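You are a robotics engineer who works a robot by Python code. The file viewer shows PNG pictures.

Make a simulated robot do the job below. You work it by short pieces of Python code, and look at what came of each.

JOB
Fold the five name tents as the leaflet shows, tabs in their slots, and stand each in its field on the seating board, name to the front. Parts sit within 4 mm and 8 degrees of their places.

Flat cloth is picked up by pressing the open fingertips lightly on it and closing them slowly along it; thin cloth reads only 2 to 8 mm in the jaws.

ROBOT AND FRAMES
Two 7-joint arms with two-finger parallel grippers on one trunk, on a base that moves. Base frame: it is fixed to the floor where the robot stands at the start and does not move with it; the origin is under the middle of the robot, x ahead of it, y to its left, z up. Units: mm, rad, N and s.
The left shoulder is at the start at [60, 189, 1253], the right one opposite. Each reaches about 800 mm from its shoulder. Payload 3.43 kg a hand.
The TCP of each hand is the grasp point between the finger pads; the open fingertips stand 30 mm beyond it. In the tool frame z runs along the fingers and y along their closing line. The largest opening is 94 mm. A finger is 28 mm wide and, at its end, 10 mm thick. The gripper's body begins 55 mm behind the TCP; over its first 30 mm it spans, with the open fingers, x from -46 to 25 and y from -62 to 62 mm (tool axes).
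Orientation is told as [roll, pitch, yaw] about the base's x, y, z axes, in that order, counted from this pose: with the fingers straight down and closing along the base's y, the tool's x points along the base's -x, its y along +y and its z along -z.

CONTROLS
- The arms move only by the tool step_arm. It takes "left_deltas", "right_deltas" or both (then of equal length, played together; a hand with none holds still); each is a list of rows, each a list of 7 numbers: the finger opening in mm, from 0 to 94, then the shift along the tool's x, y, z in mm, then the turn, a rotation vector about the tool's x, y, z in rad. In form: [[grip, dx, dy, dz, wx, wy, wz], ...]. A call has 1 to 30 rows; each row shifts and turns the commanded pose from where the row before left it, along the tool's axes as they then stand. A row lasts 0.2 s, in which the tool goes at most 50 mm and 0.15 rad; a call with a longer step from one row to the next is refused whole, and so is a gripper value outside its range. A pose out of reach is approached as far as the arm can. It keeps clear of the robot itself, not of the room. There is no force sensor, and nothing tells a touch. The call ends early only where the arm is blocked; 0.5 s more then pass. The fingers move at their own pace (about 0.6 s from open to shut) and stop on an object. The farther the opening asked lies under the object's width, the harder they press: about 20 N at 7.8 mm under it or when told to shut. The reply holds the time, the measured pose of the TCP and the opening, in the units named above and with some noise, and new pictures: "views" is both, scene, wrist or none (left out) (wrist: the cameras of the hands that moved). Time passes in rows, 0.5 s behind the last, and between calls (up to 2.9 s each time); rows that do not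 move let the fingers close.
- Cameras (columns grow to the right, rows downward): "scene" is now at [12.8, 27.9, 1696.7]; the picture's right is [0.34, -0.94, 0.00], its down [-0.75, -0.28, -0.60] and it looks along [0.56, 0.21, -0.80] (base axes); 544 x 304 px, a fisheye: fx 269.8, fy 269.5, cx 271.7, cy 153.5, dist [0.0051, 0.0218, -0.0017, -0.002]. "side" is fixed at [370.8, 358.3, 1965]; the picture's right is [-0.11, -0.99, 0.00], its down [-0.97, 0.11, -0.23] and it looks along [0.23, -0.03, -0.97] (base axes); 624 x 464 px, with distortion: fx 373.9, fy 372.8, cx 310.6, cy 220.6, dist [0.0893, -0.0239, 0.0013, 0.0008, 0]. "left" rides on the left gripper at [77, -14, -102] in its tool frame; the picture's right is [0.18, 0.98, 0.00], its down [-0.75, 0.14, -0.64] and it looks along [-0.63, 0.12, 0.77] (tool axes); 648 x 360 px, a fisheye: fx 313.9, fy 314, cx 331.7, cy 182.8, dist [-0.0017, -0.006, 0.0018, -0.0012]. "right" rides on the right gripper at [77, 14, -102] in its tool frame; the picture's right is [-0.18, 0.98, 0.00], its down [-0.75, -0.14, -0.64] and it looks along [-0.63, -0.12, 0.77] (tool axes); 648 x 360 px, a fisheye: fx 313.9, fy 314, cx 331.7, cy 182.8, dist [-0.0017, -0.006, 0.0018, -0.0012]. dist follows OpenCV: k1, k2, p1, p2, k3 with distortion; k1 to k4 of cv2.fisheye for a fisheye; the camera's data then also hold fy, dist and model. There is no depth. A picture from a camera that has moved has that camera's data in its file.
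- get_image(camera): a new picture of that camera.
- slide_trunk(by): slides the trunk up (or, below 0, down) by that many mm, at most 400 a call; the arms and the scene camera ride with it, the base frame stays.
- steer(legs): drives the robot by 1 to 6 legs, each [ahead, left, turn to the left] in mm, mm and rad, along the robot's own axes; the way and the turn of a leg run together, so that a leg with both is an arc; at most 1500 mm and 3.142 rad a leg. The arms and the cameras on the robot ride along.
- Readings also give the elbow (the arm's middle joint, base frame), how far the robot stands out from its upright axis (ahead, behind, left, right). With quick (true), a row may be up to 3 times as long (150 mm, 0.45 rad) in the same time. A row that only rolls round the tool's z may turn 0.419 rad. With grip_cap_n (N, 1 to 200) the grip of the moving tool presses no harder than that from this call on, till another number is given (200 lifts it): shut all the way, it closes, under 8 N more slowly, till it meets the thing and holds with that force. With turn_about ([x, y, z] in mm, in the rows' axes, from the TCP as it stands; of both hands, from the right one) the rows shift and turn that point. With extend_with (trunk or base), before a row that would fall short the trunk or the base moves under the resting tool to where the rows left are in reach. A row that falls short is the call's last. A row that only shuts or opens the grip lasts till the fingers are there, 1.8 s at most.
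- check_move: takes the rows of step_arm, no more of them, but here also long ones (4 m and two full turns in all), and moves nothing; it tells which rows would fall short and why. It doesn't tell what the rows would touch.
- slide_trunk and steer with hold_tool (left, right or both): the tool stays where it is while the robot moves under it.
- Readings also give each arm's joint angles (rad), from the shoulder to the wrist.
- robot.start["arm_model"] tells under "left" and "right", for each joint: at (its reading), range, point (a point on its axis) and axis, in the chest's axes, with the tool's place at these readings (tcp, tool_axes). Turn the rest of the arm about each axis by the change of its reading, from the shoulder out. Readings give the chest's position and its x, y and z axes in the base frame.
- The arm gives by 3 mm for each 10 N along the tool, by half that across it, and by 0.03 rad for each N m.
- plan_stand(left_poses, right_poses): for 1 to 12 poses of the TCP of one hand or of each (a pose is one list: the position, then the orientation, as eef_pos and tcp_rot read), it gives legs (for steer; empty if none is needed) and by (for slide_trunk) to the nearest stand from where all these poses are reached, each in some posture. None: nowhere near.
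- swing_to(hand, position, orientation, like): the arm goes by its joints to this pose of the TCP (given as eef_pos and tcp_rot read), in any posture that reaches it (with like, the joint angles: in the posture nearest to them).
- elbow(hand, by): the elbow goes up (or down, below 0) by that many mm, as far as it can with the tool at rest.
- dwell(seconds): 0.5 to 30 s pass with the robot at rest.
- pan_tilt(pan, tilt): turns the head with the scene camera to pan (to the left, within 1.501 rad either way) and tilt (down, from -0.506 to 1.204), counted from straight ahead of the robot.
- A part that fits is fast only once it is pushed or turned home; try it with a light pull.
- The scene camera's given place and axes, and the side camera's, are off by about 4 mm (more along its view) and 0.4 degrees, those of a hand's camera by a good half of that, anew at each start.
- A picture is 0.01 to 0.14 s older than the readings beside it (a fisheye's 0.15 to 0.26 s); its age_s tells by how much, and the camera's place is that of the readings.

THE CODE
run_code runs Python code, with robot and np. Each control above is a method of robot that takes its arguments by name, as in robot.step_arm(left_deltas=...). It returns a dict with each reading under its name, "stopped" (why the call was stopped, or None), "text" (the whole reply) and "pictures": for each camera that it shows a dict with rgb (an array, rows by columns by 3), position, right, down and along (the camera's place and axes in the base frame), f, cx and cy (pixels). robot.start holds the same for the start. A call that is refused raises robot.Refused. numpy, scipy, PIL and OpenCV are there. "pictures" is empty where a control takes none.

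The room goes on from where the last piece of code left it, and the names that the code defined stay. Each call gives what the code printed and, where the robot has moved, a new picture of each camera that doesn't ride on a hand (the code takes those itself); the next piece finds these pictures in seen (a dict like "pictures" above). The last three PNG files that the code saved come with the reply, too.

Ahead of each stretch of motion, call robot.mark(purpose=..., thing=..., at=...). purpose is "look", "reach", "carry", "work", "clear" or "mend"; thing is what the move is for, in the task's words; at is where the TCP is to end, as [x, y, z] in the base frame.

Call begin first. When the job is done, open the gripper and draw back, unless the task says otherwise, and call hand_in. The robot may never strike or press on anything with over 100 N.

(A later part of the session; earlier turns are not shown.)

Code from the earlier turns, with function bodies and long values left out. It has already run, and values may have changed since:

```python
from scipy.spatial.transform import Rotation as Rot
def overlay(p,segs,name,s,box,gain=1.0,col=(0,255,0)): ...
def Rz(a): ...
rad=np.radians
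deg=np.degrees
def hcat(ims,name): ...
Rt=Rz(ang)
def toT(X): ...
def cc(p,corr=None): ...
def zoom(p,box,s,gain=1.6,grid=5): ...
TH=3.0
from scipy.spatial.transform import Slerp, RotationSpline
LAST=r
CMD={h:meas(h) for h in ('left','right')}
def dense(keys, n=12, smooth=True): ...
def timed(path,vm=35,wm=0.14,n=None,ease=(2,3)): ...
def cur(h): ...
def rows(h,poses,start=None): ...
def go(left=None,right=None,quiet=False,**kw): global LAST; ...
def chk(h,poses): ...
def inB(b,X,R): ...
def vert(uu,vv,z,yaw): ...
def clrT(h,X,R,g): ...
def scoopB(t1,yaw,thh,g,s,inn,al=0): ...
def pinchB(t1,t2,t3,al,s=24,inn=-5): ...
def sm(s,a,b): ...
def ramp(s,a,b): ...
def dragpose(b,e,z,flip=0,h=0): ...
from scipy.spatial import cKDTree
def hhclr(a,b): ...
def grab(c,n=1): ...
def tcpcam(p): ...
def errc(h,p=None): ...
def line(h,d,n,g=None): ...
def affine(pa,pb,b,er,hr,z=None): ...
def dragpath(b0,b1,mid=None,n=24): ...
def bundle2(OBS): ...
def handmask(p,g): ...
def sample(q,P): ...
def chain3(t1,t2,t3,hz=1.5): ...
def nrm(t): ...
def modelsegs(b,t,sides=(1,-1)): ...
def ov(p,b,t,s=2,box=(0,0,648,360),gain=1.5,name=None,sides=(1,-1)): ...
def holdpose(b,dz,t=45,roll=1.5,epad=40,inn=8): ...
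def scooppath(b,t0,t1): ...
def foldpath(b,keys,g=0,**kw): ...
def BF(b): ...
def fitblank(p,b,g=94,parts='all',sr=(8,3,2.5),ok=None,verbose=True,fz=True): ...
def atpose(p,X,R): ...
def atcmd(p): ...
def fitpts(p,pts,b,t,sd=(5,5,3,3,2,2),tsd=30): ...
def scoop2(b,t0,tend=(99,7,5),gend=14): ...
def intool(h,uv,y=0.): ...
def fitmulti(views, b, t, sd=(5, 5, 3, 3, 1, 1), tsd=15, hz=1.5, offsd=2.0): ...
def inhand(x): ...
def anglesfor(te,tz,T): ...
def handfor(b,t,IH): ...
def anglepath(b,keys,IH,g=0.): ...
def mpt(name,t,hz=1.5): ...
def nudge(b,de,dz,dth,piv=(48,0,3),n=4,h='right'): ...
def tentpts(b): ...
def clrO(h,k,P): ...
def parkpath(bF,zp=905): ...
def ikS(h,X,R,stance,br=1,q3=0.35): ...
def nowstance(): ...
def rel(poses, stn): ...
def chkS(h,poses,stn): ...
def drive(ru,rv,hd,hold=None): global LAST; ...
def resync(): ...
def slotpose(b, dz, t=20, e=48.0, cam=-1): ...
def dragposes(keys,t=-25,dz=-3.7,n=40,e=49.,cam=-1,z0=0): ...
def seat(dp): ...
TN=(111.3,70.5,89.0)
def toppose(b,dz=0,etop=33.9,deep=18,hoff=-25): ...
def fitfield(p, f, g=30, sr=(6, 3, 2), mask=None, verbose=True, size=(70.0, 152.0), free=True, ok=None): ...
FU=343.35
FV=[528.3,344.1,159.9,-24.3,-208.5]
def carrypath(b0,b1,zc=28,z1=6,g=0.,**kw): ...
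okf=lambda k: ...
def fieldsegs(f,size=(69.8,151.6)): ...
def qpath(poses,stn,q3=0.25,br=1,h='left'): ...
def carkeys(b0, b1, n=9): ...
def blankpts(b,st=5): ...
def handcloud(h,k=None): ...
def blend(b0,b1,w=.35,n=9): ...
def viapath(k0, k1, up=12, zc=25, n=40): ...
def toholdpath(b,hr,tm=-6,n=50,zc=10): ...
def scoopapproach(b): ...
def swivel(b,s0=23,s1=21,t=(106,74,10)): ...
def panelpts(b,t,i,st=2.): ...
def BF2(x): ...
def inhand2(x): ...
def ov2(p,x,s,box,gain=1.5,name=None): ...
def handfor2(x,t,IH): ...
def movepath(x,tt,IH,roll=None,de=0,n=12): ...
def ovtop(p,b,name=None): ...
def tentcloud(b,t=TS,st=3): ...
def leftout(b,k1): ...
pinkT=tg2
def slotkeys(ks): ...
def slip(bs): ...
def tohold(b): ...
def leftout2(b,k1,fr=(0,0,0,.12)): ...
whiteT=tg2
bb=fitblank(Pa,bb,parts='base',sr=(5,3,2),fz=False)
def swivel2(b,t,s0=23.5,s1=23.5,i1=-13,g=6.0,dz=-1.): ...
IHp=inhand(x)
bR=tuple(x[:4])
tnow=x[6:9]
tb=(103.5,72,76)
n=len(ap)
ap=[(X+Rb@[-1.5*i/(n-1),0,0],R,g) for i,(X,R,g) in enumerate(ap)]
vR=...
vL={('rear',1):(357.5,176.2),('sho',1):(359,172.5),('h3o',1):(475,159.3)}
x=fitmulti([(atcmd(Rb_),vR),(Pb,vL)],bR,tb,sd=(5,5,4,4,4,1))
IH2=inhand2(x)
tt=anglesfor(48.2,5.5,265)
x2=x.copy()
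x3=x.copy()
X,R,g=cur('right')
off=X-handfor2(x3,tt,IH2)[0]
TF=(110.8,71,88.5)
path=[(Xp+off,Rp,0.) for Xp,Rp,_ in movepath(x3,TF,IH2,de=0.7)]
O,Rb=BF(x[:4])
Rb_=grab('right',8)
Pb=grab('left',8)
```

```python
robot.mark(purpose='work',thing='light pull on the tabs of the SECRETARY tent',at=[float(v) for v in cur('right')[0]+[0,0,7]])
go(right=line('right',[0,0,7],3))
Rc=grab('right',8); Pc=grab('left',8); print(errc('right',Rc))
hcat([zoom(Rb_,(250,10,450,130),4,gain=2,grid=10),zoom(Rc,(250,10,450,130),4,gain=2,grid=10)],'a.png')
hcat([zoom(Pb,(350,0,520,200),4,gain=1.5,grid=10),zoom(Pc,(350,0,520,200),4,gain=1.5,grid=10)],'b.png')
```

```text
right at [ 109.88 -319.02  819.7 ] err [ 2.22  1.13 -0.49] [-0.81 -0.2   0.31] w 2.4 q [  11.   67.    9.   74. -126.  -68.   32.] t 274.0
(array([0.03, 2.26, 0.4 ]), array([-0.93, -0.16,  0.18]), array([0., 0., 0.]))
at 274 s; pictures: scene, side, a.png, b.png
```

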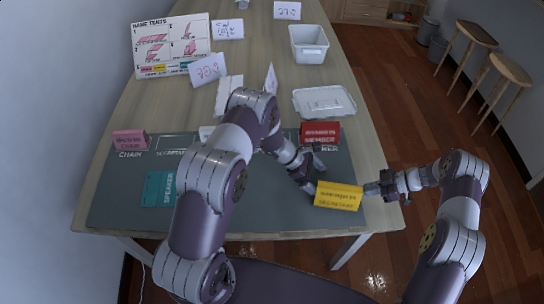

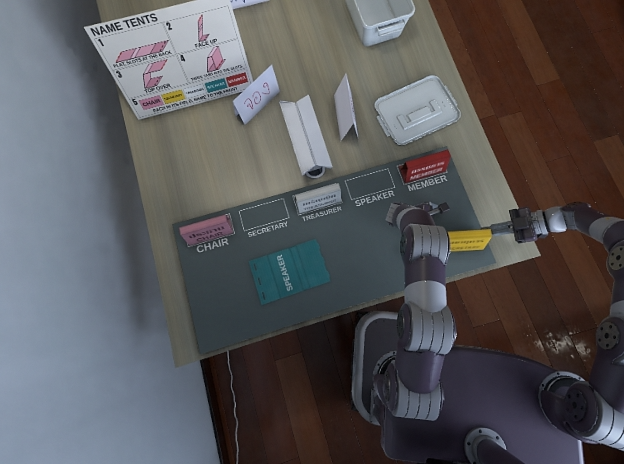

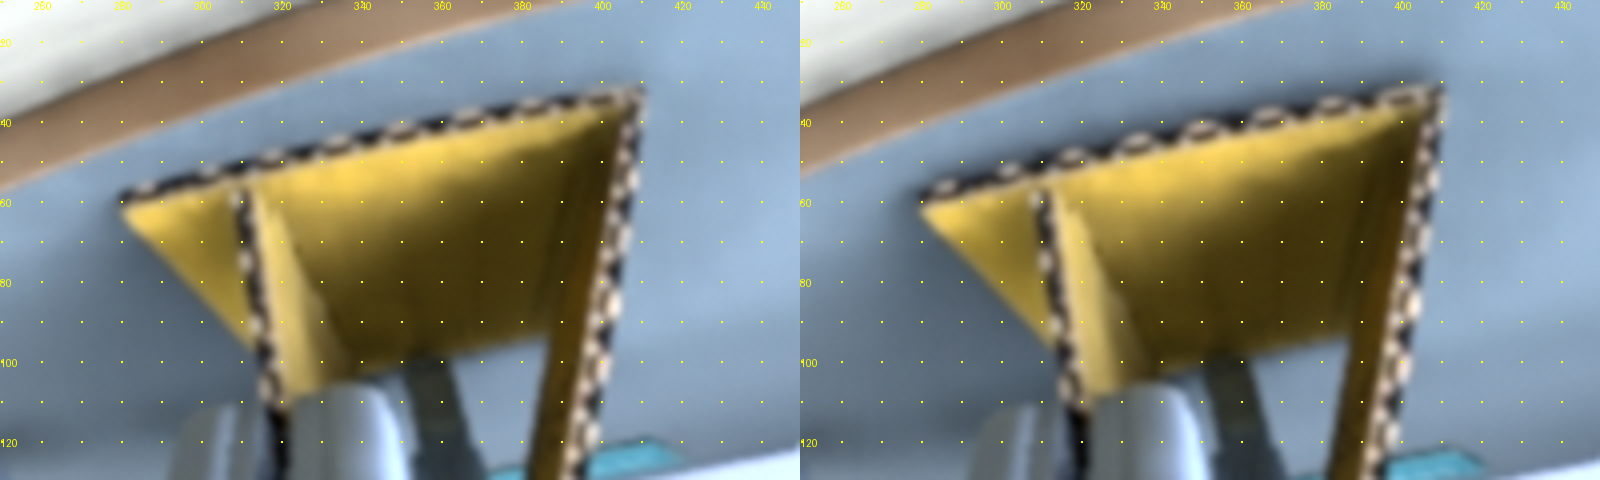

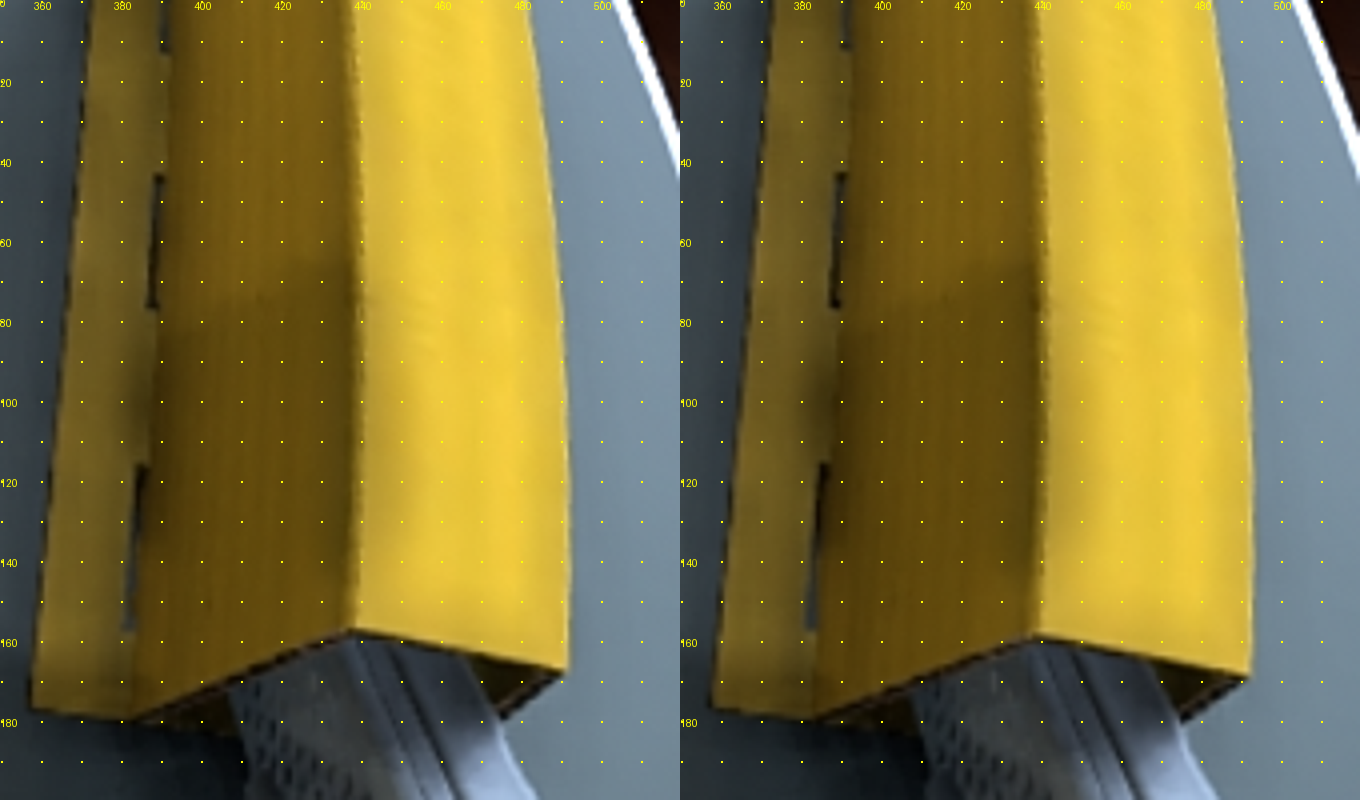

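```python
O,Rb=BF((78,-224,-13.8)); X,R,g=cur('right'); X1=X+[0,0,-4]
pp=[(X+[0,0,-2.2],R,0.),(X1,R,0.),(X1,R,13.)]+timed(dense([(X1,R,13.),(X1+Rb@[0,-30,8],R,13.)]),vm=12,ease=(1,1))
robot.mark(purpose='clear',thing='SECRETARY name tent',at=[float(v) for v in pp[-1][0]])
go(right=pp)
Rc=grab('right',6); Pc=grab('left',6)
bb2=fitblank(Pc,bb,parts='base',sr=(6,3,2),fz=False,ok=lambda f:(f[0]=='edge' and f[3]==1) or (f[0]=='edge' and f[4]==1 and f[1]>52))
hcat([zoom(Rc,(260,10,420,190),5,gain=1.6,grid=10),ov(Pc,bb2,TN,4,(340,0,560,220),gain=1.4)],'a.png')
```

```text
right at [ 100.16 -348.86  826.4 ] err [-0.34  0.43  2.21] [-0.12  0.11  0.03] w 13.0 q [  14.   69.    8.   71. -129.  -72.   34.] t 276.2
left [  79.67 -224.41  -13.13    0.04] {('edge', 0, 1): (2, 0.0), ('edge', 1, 0): (13, 0.0)}
at 276 s; pictures: scene, side, a.png
```

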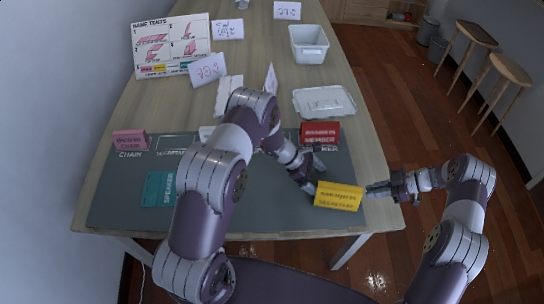

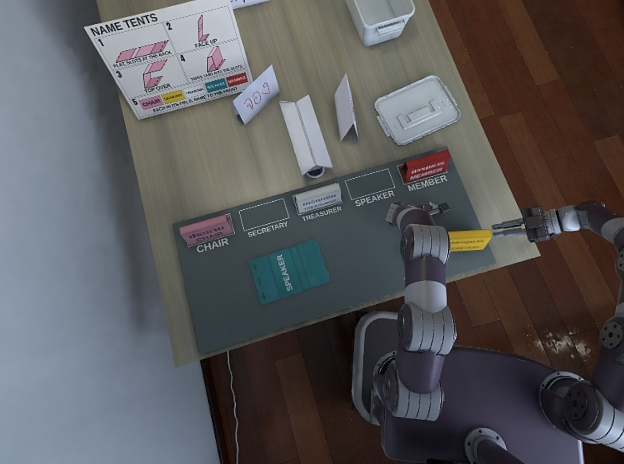

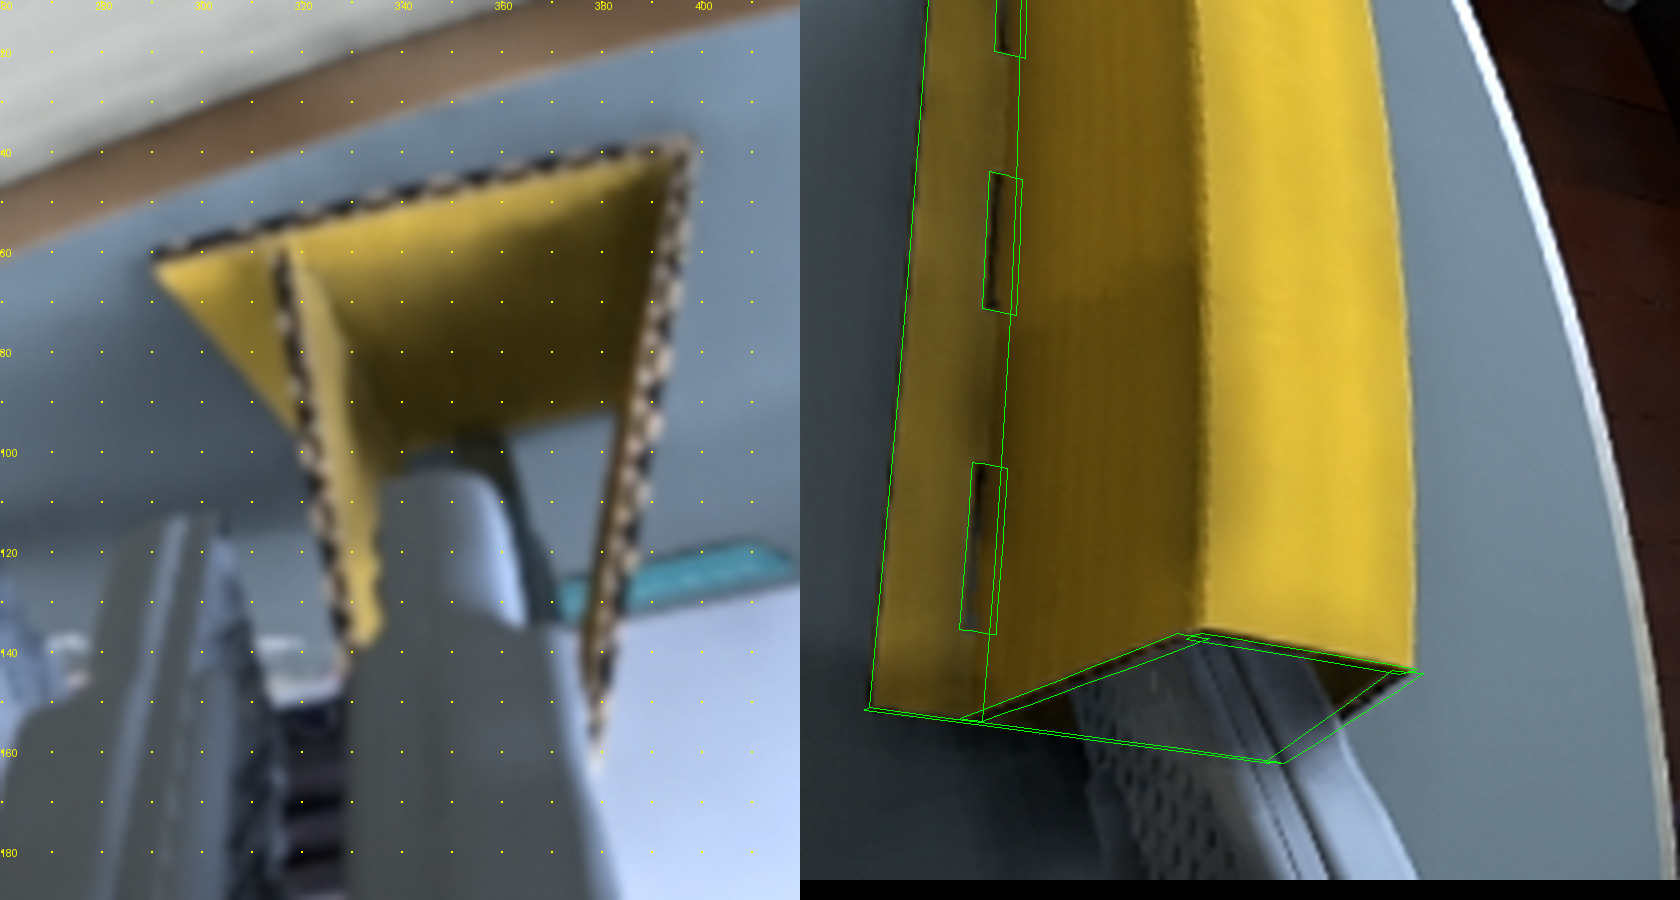

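```python
def leftout(b,k1,de=4.5):
    O,Rb=BF(b); X,R,g=cur('left'); X1,R1,g1=k1; sl=Slerp([0,1],Rot.from_matrix([R,R1])); B=lambda v:Rb@np.array(v,float)
    Xa=X+B([de,3,10.5])
    P=[X+B([0.5,0,6.3]),Xa,Xa+B([1,30,21]),Xa+B([-12,46,66]),X1+B([12,95,6]),X1]; fr=[0,0,0,.2,.65,1]; gs=[g,g,g,g,70,g1]
    return dense([(p,sl(f).as_matrix(),q) for p,f,q in zip(P,fr,gs)])
bT=(79.4,-224.4,-13.2); ET=33.7; TC=tentcloud(bT,TN,2)
k1=toppose(bT,32,etop=ET)+(56.,); lp=leftout(bT,k1)
FC=np.vstack([panelpts(bT,TN,i,1.5) for i in range(3)])
print([round(clrO('left',k,FC),1) for k in lp[:30:2]])
bF=(77.5,-222,-15); rpt=timed(parkpath(bF),wm=.145)
lpt=[lp[0],lp[12]]+timed(lp[12:],vm=22,wm=.12,ease=(1,2),n=len(rpt)-5); print(len(lpt),len(rpt))
print([round(clrO('left',k,TC)) for k in lpt],[round(clrO('right',k,TC)) for k in rpt[:4]], min(round(clrO('left',k,tentpts((FU,FV[4],0)))) for k in lpt))
print(min(round(clrO('left',lpt[min(i,len(lpt)-1)],handcloud('right',k))) for i,k in enumerate(rpt)))
t1_,t2_=robot.check_move(left_deltas=rows('left',lpt))['text'],robot.check_move(right_deltas=rows('right',rpt))['text']; print(t1_,t2_)
```

```text
[np.float64(2.7), np.float64(3.3), np.float64(4.0), np.float64(4.4), np.float64(4.8), np.float64(5.2), np.float64(5.0), np.float64(4.5), np.float64(4.3), np.float64(4.6), np.float64(5.0), np.float64(5.4), np.float64(6.9), np.float64(10.6), np.float64(13.6)]
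18 21
[1, 2, 4, 5, 10, 15, 22, 27, 26, 25, 24, 25, 26, 27, 25, 22, 21, 20] [17, 23, 32, 36] 84
97
every row is in reach every row is in reach
at 276 s; pictures: scene, side
```

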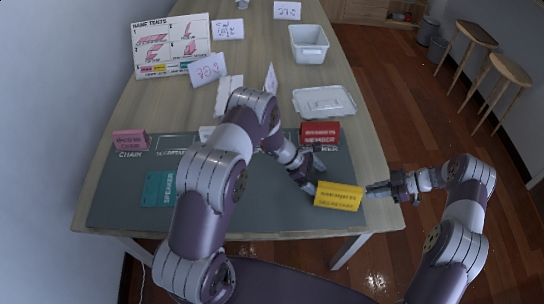

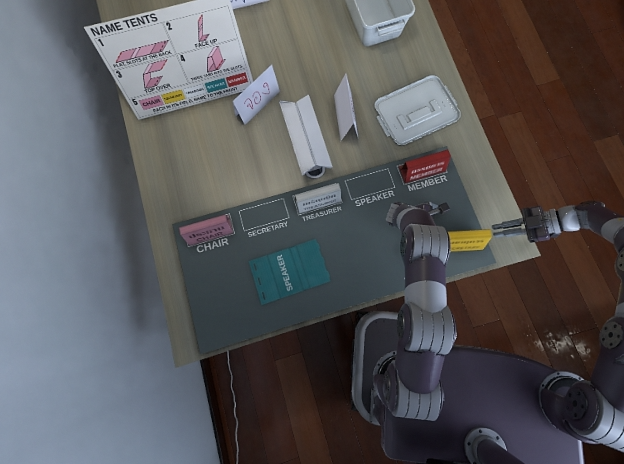

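```python
robot.mark(purpose='reach',thing='top of the SECRETARY name tent',at=[float(v) for v in toppose(bT,0,etop=ET)[0]])
go(left=lpt,right=rpt)
Q1=grab('left',6)
hcat([ov(atcmd(Q1),bT,TN,4,(240,0,460,220),gain=1.3),zoom(Q1,(240,0,460,220),4,gain=1.3,grid=10)],'a.png')
```

```text
left at [ 106.99 -256.38  877.4 ] err [0.49 0.05 0.2 ] [-0.19 -0.07 -0.06] w 60.6 q [-31.  49.   8.  82.   0.  41. 130.] t 282.2
right at [ -91.52 -275.73  906.7 ] err [1.46 1.01 1.7 ] [0.26 0.11 0.04] w 83.2 q [  43.   36.   46.  112. -109.  -75. -150.] t 282.2
at 282 s; pictures: scene, side, a.png
```

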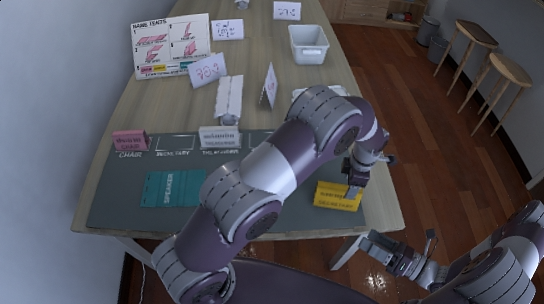

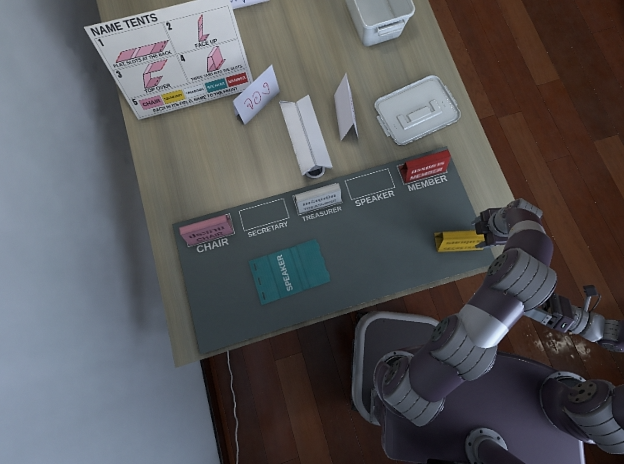

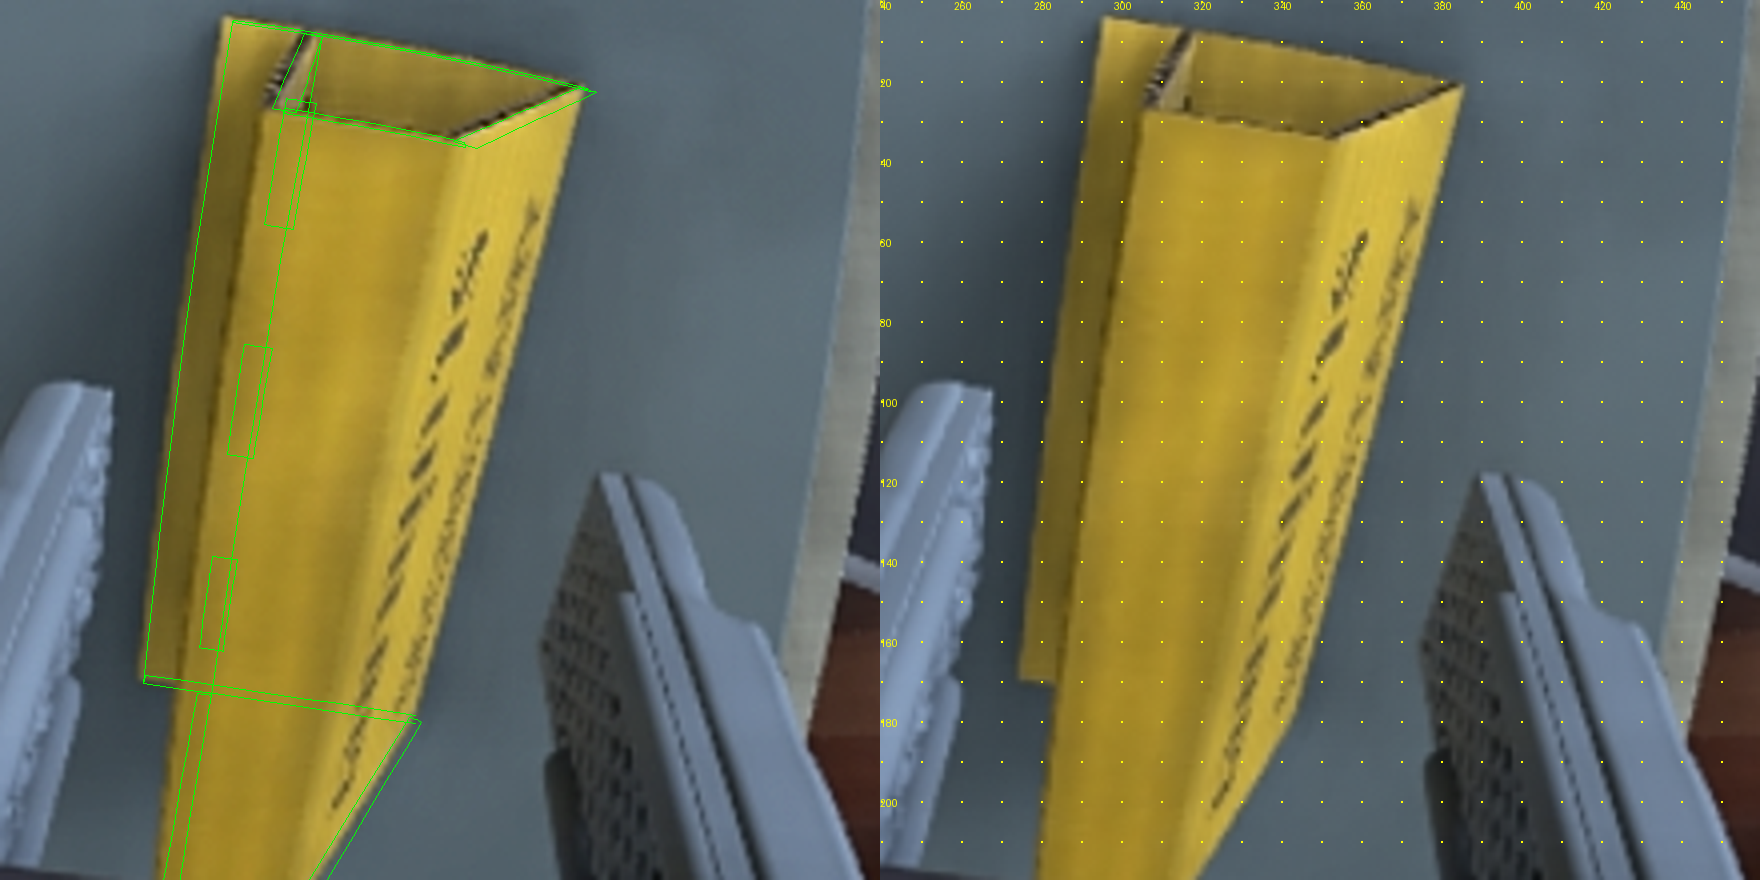

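```python
d=Rz(rad(bT[2]))@[1.3,-0.4,0]; bT=(bT[0]+d[0],bT[1]+d[1],bT[2]); ET=34
stP=(-258,95,-22.3,1094); s0=nowstance(); tg=(FU-0.8,FV[1],0)
pre=(tg[0]-(stP[0]-s0[0])-52,tg[1]-(stP[1]-s0[1]),0); print(pre)
cp=timed(carrypath(bT,pre,zc=26,z1=24,etop=ET),vm=30,wm=.1,ease=(3,3)); print(len(cp), qpath([toppose(tg,z,etop=ET) for z in (0,24)],stP).round())
dn=[toppose(bT,z,etop=ET)+(g,) for z,g in ((24,54),(13,50),(4,46),(0,44))]
go(left=dn+[dn[-1][:2]+(0.,)],grip_cap_n=5)
r=robot.check_move(left_deltas=rows('left',cp)); print(r['text'])
if 27<LAST['left_width']<35 and 'every row' in r['text']:
    robot.mark(purpose='carry',thing='SECRETARY name tent',at=[float(v) for v in toppose(tg,0,etop=ET)[0]])
    go(left=cp); drive(*stP[:3])
    Q3=grab('left',6)
    im=overlay(cc(atcmd(Q3)),fieldsegs((374.3,FV[1],0)),'a.png',2.2,(0,0,648,360),1.2)
```

```text
(np.float64(243.42666353975756), np.float64(223.10945021665145), 0)
20 [[30. 55. 14. 63. -0. 48. 82.]
 [30. 52. 14. 63. -0. 50. 82.]]
left at [ 107.79 -257.03  846.6 ] err [-0.18  0.16  1.4 ] [ 0.25  0.3  -0.06] w 30.3 q [-31.  53.   9.  80.   0.  39. 130.] t 284.7
every row is in reach
left at [276.   198.15 870.9 ] err [-1.42  0.04  1.7 ] [ 0.11 -0.17 -0.2 ] w 29.9 q [31. 45. 12. 85. -0. 38. 81.] t 289.7
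stopped None stance [-259.1   97.3  -22.3 1099.3] t 291.4
left [321.98 320.6  869.93] [31. 45. 12. 85.  0. 38. 81.]
right [ -45.4  -153.12  906.03] [  43.   36.   47.  112. -109.  -75. -151.]
at 291 s; pictures: scene, side, a.png
```

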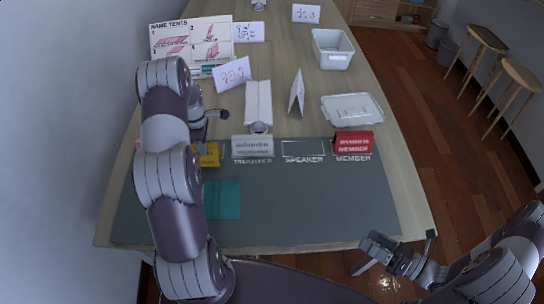

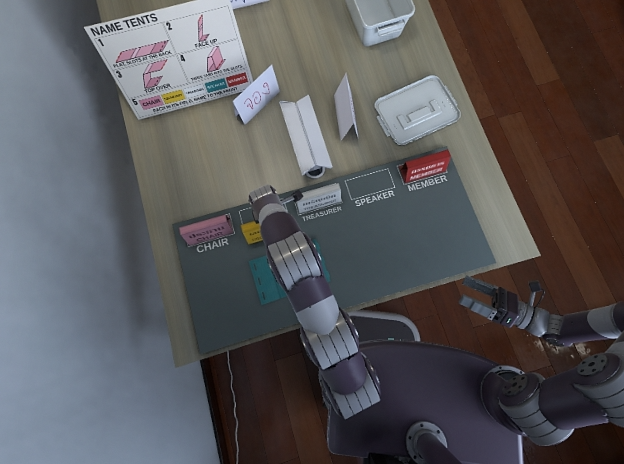

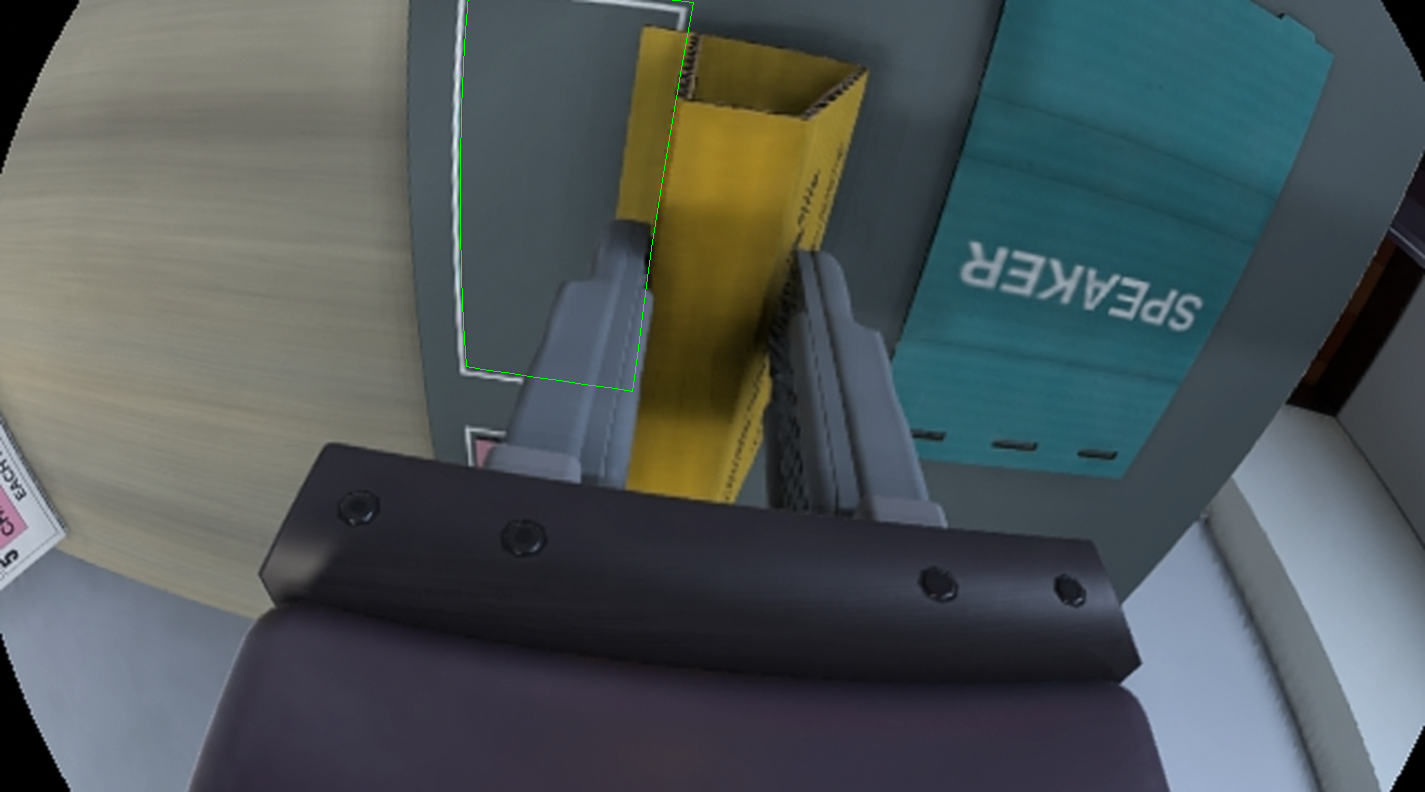

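```python
fL=fitfield(atcmd(Q3),(376,FV[1]+2,0),g=30,size=(69.8,151.6),free=False,ok=lambda k:k[2]==1 or (k[3]==1 and k[0]>10) or (k[3]==-1 and k[0]<0))
tg=(fL[0]-30.95-1.0,fL[1]-0.3,fL[2]); k=toppose(tg,5,etop=ET); X,R,g=cur('left')
go(left=timed(dense([(X,R,0.),(X+(k[0]-X)*[.7,.7,.35],k[1],0.),k+(0.,)]),vm=16,ease=(2,3)))
Q3=grab('left',6)
im=overlay(cc(atcmd(Q3)),fieldsegs(fL)+modelsegs(tg+(5,),TN,(-1,)),'a.png',6,(250,0,430,150),1.3)
```

```text
left [376.18 346.69   0.11] size [ 69.8 151.6] {(0, 1): (1, -0.0), (1, 0): (23, -0.0)}
left at [378.54 320.42 851.3 ] err [ 0.26 -1.04  1.1 ] [ 0.11 -0.11 -0.3 ] w 29.9 q [30. 58.  7. 68.  0. 47. 82.] t 293.2
at 293 s; pictures: scene, side, a.png
```

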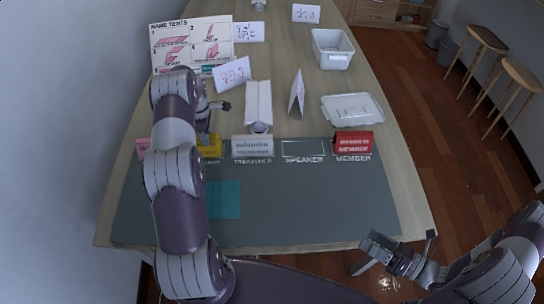

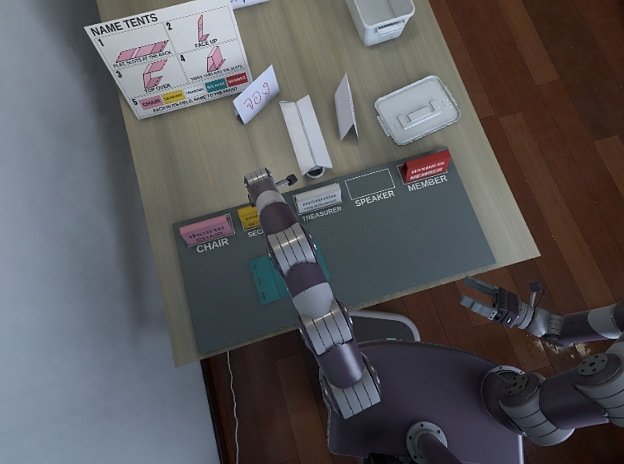

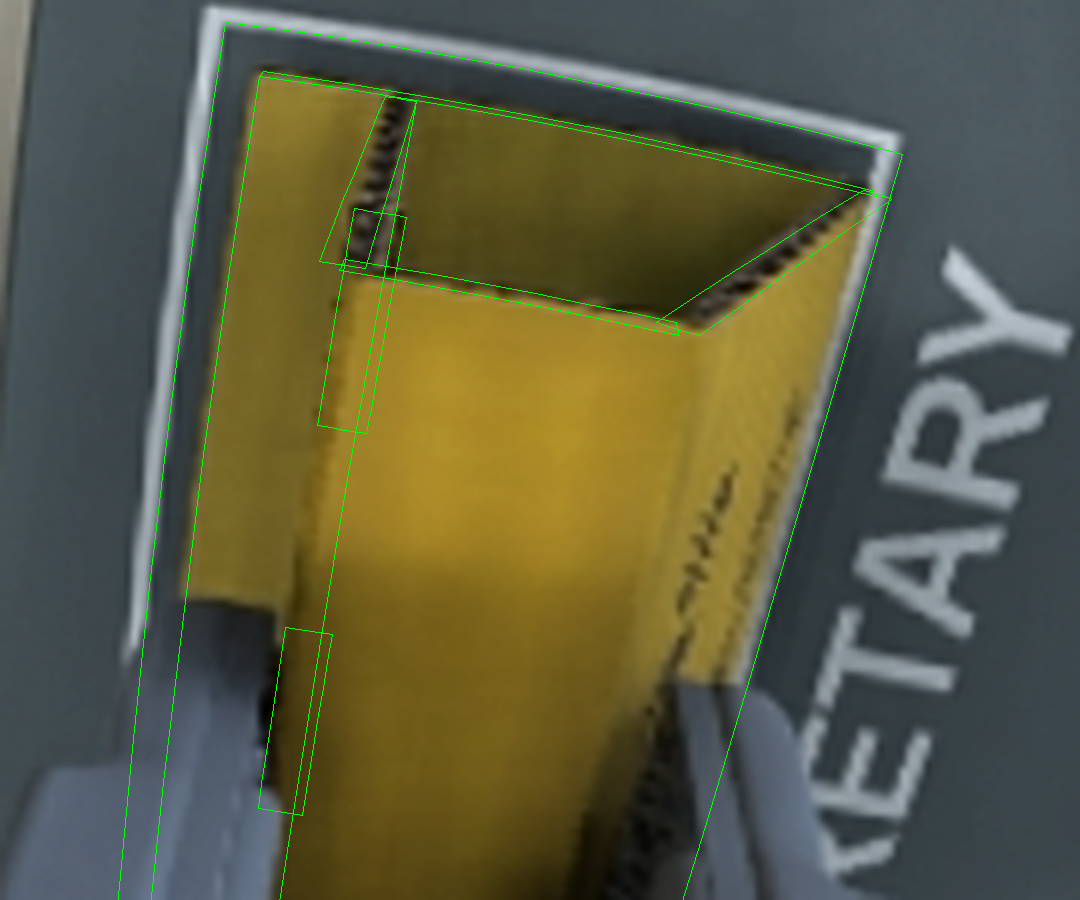

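```python
tg2=(tg[0]+1.2,tg[1]-0.6,tg[2]); X,R,g=cur('left'); k=toppose(tg2,0,etop=ET)
go(left=[(k[0]+(X-k[0])*[f,f,0]+[0,0,z],k[1],0.) for f,z in ((.25,3),(0,0.8),(0,-0.6))])
P2=grab('left',6); yelT=tg2; fc=(fL[0]+1,fL[1]-1,fL[2])
im=overlay(cc(atcmd(P2)),fieldsegs(fc)+fieldsegs(fc+(TH,),(61.9,143.4)),'a.png',6,(250,0,430,150),1.3)
S7=grab('side',6)
stS=(-304,97,-22.3,1094); Hs=(77.5,-97,-15)
skeys=slotkeys([(180,280,90),(208,125,84),(228,2,67),(210,-67,42),(168,-103,12)])
te3=(169.5,367.5,92.4)
dp,bs=dragposes([te3]+skeys+[Hs],20,-3.2,14,46.5,-1); slip(bs); print(qpath(dp,stS,0.)[:,4:].round().T.tolist())
dp,bs=dragposes([te3]+skeys+[Hs],20,-3.2,30,46.5,-1)
for nm,P in (('red',tentpts((FU,FV[4],0))),('white',tentpts(whiteT)),('yel',tentpts(yelT))):
    T=cKDTree(P); print(nm,round(min(T.query(blankpts(tuple(b)))[0].min() for b in bs)),round(min(clrO('left',k,P) for k in dp)))
print(chkS('left',dp,stS))
hov=slotpose(te3,30,17,46.5,-1)+(76.,); hr=rel([hov],stS)[0]; print(toT(hr[0]))
X,R,g=cur('left'); sl=Slerp([0,1],Rot.from_matrix([R,hr[1]]))
path=[(X,R,56.),(X+[0,0,26],R,58.),(X+Rt@[-42,12,42],sl(.12).as_matrix(),64.),(X+Rt@[-110,55,22],sl(.5).as_matrix(),72.),hr]
pp=[(X,R,46.),(X,R,56.)]+timed(dense(path),vm=26,wm=.12,ease=(1,3)); print(len(pp))
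print([round(clrO('left',k,tentcloud(yelT,TN))) for k in pp[1:]],min(round(clrO('left',k,tentcloud(pinkT))) for k in pp))
r=robot.check_move(left_deltas=rows('left',pp)); print(r['text'])
```

```text
left at [379.9  318.95 847.4 ] err [ 0.42 -1.91  2.8 ] [ 0.11 -0.11 -0.3 ] w 29.9 q [30. 59.  7. 67. -0. 47. 82.] t 294.2
 R [4632. 2979. 2430. 1969. 1427.  990.  525.  318.  198.  135.  105.   97.   95.] 
 across/along [-0.  -0.1 -0.1 -0.2 -0.3 -0.3 -0.3 -0.5 -0.5 -0.3 -0.2 -0.3 -0.1]
[[-75.0, -73.0, -66.0, -58.0, -48.0, -40.0, -34.0, -30.0, -28.0, -29.0, -32.0, -38.0, -49.0, -72.0], [20.0, 21.0, 22.0, 24.0, 27.0, 31.0, 35.0, 40.0, 44.0, 45.0, 40.0, 32.0, 23.0, 13.0], [150.0, 155.0, 156.0, 154.0, 149.0, 145.0, 141.0, 136.0, 130.0, 122.0, 114.0, 107.0, 102.0, 110.0]]
red 77 95
white 55 73
yel 89 107
(3, 'every row is in reach')
[212.68 417.05 830.88]
14
[12, 12, 18, 22, 23, 27, 38, 51, 64, 75, 83, 88, 90] 79
every row is in reach
at 294 s; pictures: scene, side, a.png
```

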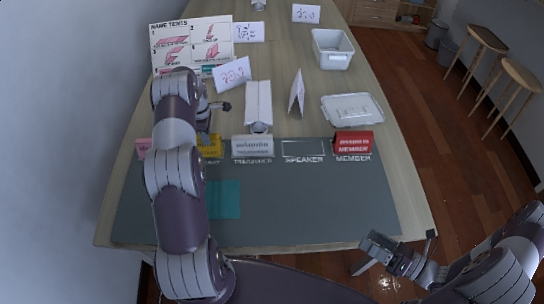

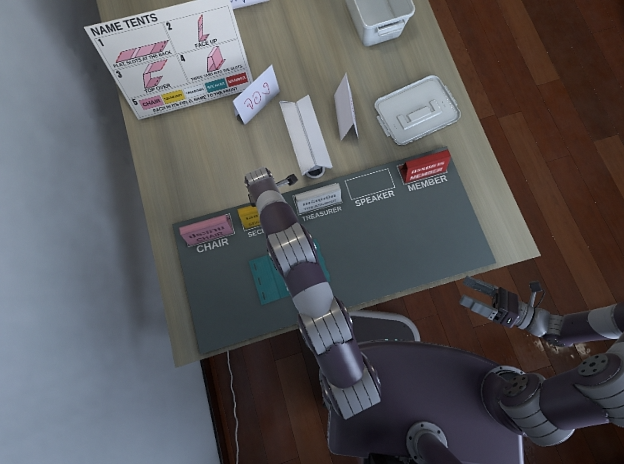

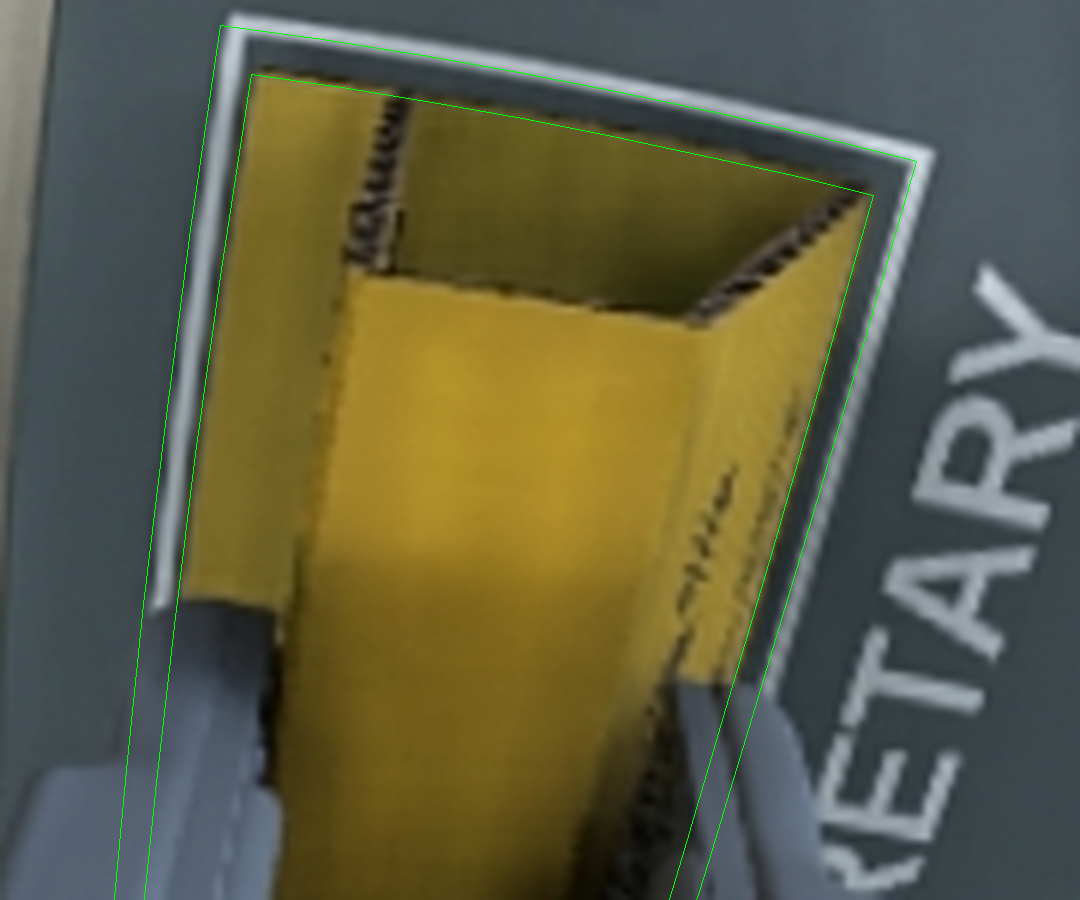

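```python
robot.mark(purpose='clear',thing='SECRETARY name tent',at=[float(v) for v in hr[0]])
go(left=pp)
robot.mark(purpose='reach',thing='SPEAKER name tent blank',at=[float(v) for v in slotpose(te3,0,20,46.5,-1)[0]])
drive(*stS[:3])
P4=grab('left',6); te=fitblank(atcmd(P4),te3,g=76)
hv=slotpose(te[:3]+(te[3]/2,),5,20,46.5,-1)+(76.,)
go(left=timed(dense([cur('left'),hv]),vm=12,ease=(1,2)))
P5=grab('left',6); te=fitblank(atcmd(P5),te,g=76); print(errc('left',P5))
ov(atcmd(P5),te,(0,0,0),2.2,name='a.png',gain=1.2)
```

```text
left at [211.69 416.56 831.2 ] err [-0.98 -0.49  0.32] [ 0.08 -0.05  0.06] w 75.8 q [ 40.  31.  33.  96. -49.  22. 122.] t 297.9
stopped None stance [-305.2   98.3  -22.3 1099.4] t 299.5
left [166.52 418.37 830.48] [ 40.  31.  33.  96. -49.  22. 121.]
right [ -90.94 -152.58  906.07] [  43.   37.   46.  112. -109.  -75. -150.]
left [170.55 368.03  91.93  -1.98] {('edge', 0, -1): (6, -0.02), ('edge', 0, 1): (9, 0.03), ('edge', 1, 0): (14, 0.04), ('line', 0): (3, 0.07), ('send', 0, -1): (6, -0.02), ('send', 0, 1): (6, 0.02), ('slot', 1, 0): (9, -0.19)}
left at [170.18 416.31 799.9 ] err [ 1.28 -1.08 -0.29] [-0.12 -0.    0.11] w 75.8 q [ 38.  34.  40.  89. -58.  23. 132.] t 300.7
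left [169.45 368.2   91.84  -3.86] {('edge', 0, -1): (8, 0.01), ('edge', 0, 1): (11, -0.02), ('line', 0): (9, -0.02), ('send', 0, -1): (6, 0.02), ('send', 0, 1): (6, -0.02), ('slot', 1, 0): (3, -0.02)}
(array([1.29, 0.52, 0.82]), array([-0.22,  0.06,  0.29]), array([0., 0., 0.]))
at 301 s; pictures: scene, side, a.png
```

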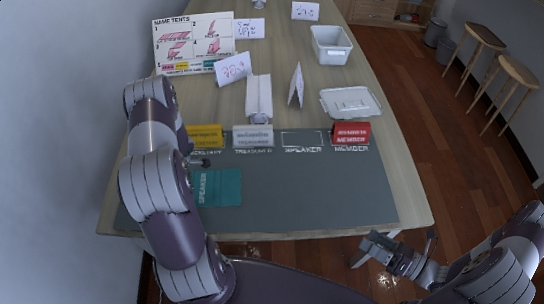

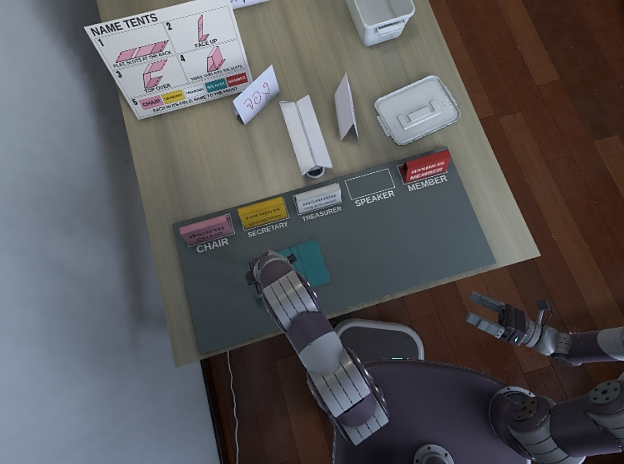

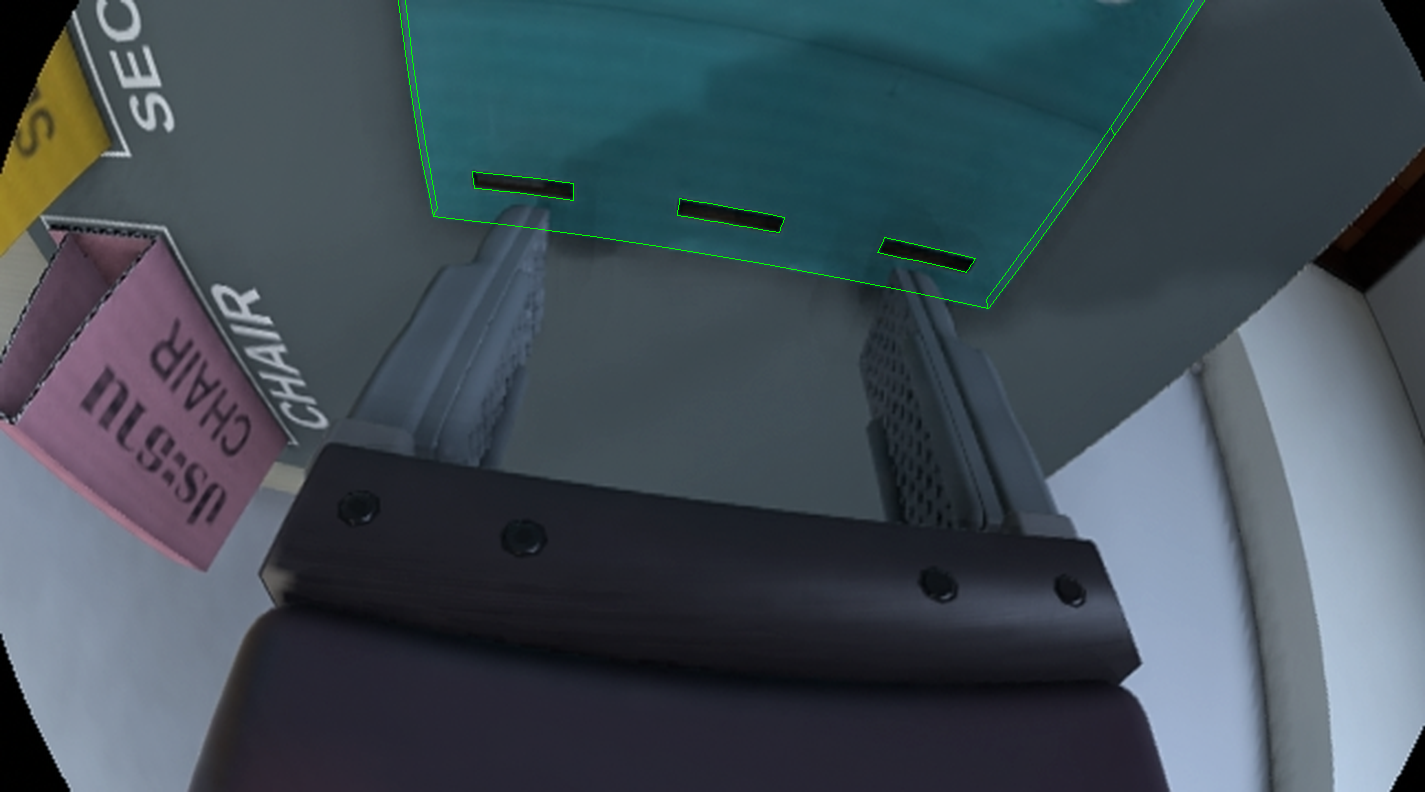

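```python
Hs=(77.5,-96.5,-15)
dp,bs=dragposes([te[:3]]+skeys+[Hs],20,-3.2,60,46.5,-1)
dp=[(X+[0,0,-3.2+1.9*min(1,i/30)],R,g) for i,(X,R,g) in enumerate(dp)]
tp=timed(dp,vm=27,wm=.13); print(len(tp))
robot.mark(purpose='carry',thing='SPEAKER name tent blank',at=[float(v) for v in dp[-1][0]])
go(left=seat(dp),quiet=True); go(left=tp)
P6=grab('left',6); te2=fitblank(atcmd(P6),Hs+(-2,),g=76); print(errc('left',P6)); te4=fitblank(P6,Hs,g=76)
ov(atcmd(P6),te2,(0,0,0),2.2,name='a.png',gain=1.2)
```

```text
30
STOPPED stopped in row 13 (left hand): the arm was blocked; the commanded pose is now the measured one time: 304.5
left_eef_pos: [564.2, 252.1, 795.5]
left_tcp_rot: [0.006, -0.357, 1.666]
left_width: 75.8
left_joint angles: [-0.042, 0.74, 0.604, 1.36, -0.574, 0.648, 2.414]
left_elbow: [426.2, 216.6, 1217.9]
right_eef_pos: [324.0, -96.9, 906.6]
right_tcp_rot: [-1.334, 0.79, 2.743]
right_width: 83.2
right_joint angles: [0.754, 0.637, 0.812, 1.955, -1.911, -1.311, -2.625]
right_elbow: [235.1, -295.0, 1214.1]
left joints allow a turn about the tool's z of: [5.411, -0.698]
trunk travel left (down, up): [-671.0, 319.0]
robot x, y, heading: [66.9, 115.4, -0.211]
stands out: [531.0, 261.0, 275.0, 435.0]
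chest position: [71.6, 111.0, 1098.1]
chest axes: [[0.9782, -0.2079, -0.0017], [0.2079, 0.9782, 0.0006], [0.0015, -0.0009, 1.0]]
head pan, tilt: [0.353, 0.925]
stopped in row 13 (left hand): the arm was blocked; the commanded pose is now the measured one
left [ 77.8  -95.31 -14.59  -3.26] {('edge', 0, -1): (7, 0.05), ('edge', 0, 1): (12, -0.01), ('edge', 1, 0): (7, -0.22), ('line', 0): (12, 0.17), ('send', 0, -1): (2, 0.05), ('send', 0, 1): (2, 0.2), ('slot', 1, 0): (3, -0.24)}
(array([ 80.19, 255.99,   1.91]), array([  0.52,  -0.25, 100.16]), array([0., 0., 0.]))
Traceback (most recent call last):
  File "code165", line 8, in <module>
    P6=grab('left',6); te2=fitblank(atcmd(P6),Hs+(-2,),g=76); print(errc('left',P6)); te4=fitblank(P6,Hs,g=76)
                                                                                          ~~~~~~~~^^^^^^^^^^^^
  File "code32", line 33, in fitblank
    A=np.array(A);y=np.array(y); s=least_squares(lambda d:np.r_[A@d-y,d*[.02,.02,.02,.05 if fz else 30]],np.zeros(4),loss='soft_l1',f_scale=0.4)
                                   ~~~~~~~~~~~~~^^^^^^^^^^^^^^^^^^^^^^^^^^^^^^^^^^^^^^^^^^^^^^^^^^^^^^^^^^^^^^^^^^^^^^^^^^^^^^^^^^^^^^^^^^^^^^^^
  File "code32", line 33, in <lambda>
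    A=np.array(A);y=np.array(y); s=least_squares(lambda d:np.r_[A@d-y,d*[.02,.02,.02,.05 if fz else 30]],np.zeros(4),loss='soft_l1',f_scale=0.4)
                                                                ~^~
ValueError: matmul: Input operand 1 has a mismatch in its core dimension 0, with gufunc signature (n?,k),(k,m?)->(n?,m?) (size 4 is different from 0)
at 305 s; pictures: scene, side
```

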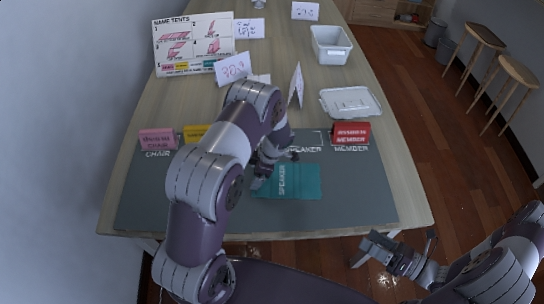

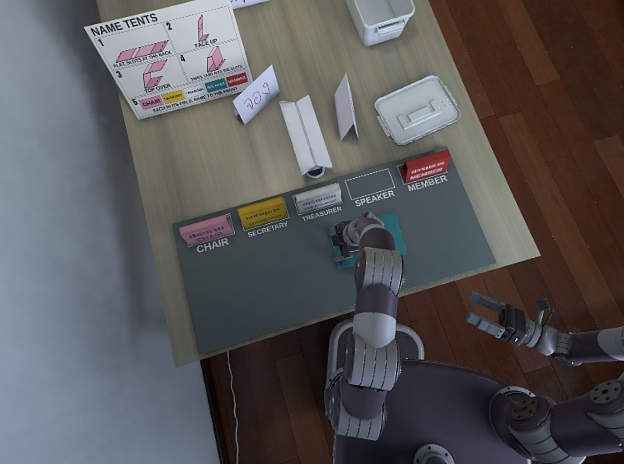

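```python
resync()
P6=grab('left',6); X,R=CMD['left']
Rb_h=R; yaw=deg(np.arctan2((Rt.T@R)[1,1],(Rt.T@R)[0,1]))
cand=min(bs,key=lambda q:np.linalg.norm(slotpose(tuple(q),-2,20,46.5,-1)[0]-X)); print(cand)
tn=fitblank(atcmd(P6),tuple(cand),g=76,sr=(10,5,3,2))
O,Rb=BF(tn); print('corners',[(Rb.T@(X+R@[14,s*38,30]-O)).round(1) for s in (1,-1)])
ov(atcmd(P6),tn,(0,0,0),2.2,name='a.png',gain=1.3)
```

```text
left [205.86 146.67 794.54] [ -2.  42.  35.  78. -33.  37. 138.]
right [ -92.33 -153.28  906.89] [  43.   36.   47.  112. -109.  -75. -150.]
[201.47  93.26  84.96]
left [200.25  97.89  85.68  -0.46] {('edge', 0, -1): (9, 0.05), ('edge', 0, 1): (13, -0.04), ('edge', 1, 0): (7, -0.02), ('line', 0): (13, -0.02), ('send', 0, -1): (2, 0.04), ('send', 0, 1): (2, -0.04), ('slot', 1, 0): (3, -0.27)}
corners [array([46.7, 36.3,  2. ]), array([ 46.1, -39.7,   1.6])]
at 305 s; pictures: a.png
```

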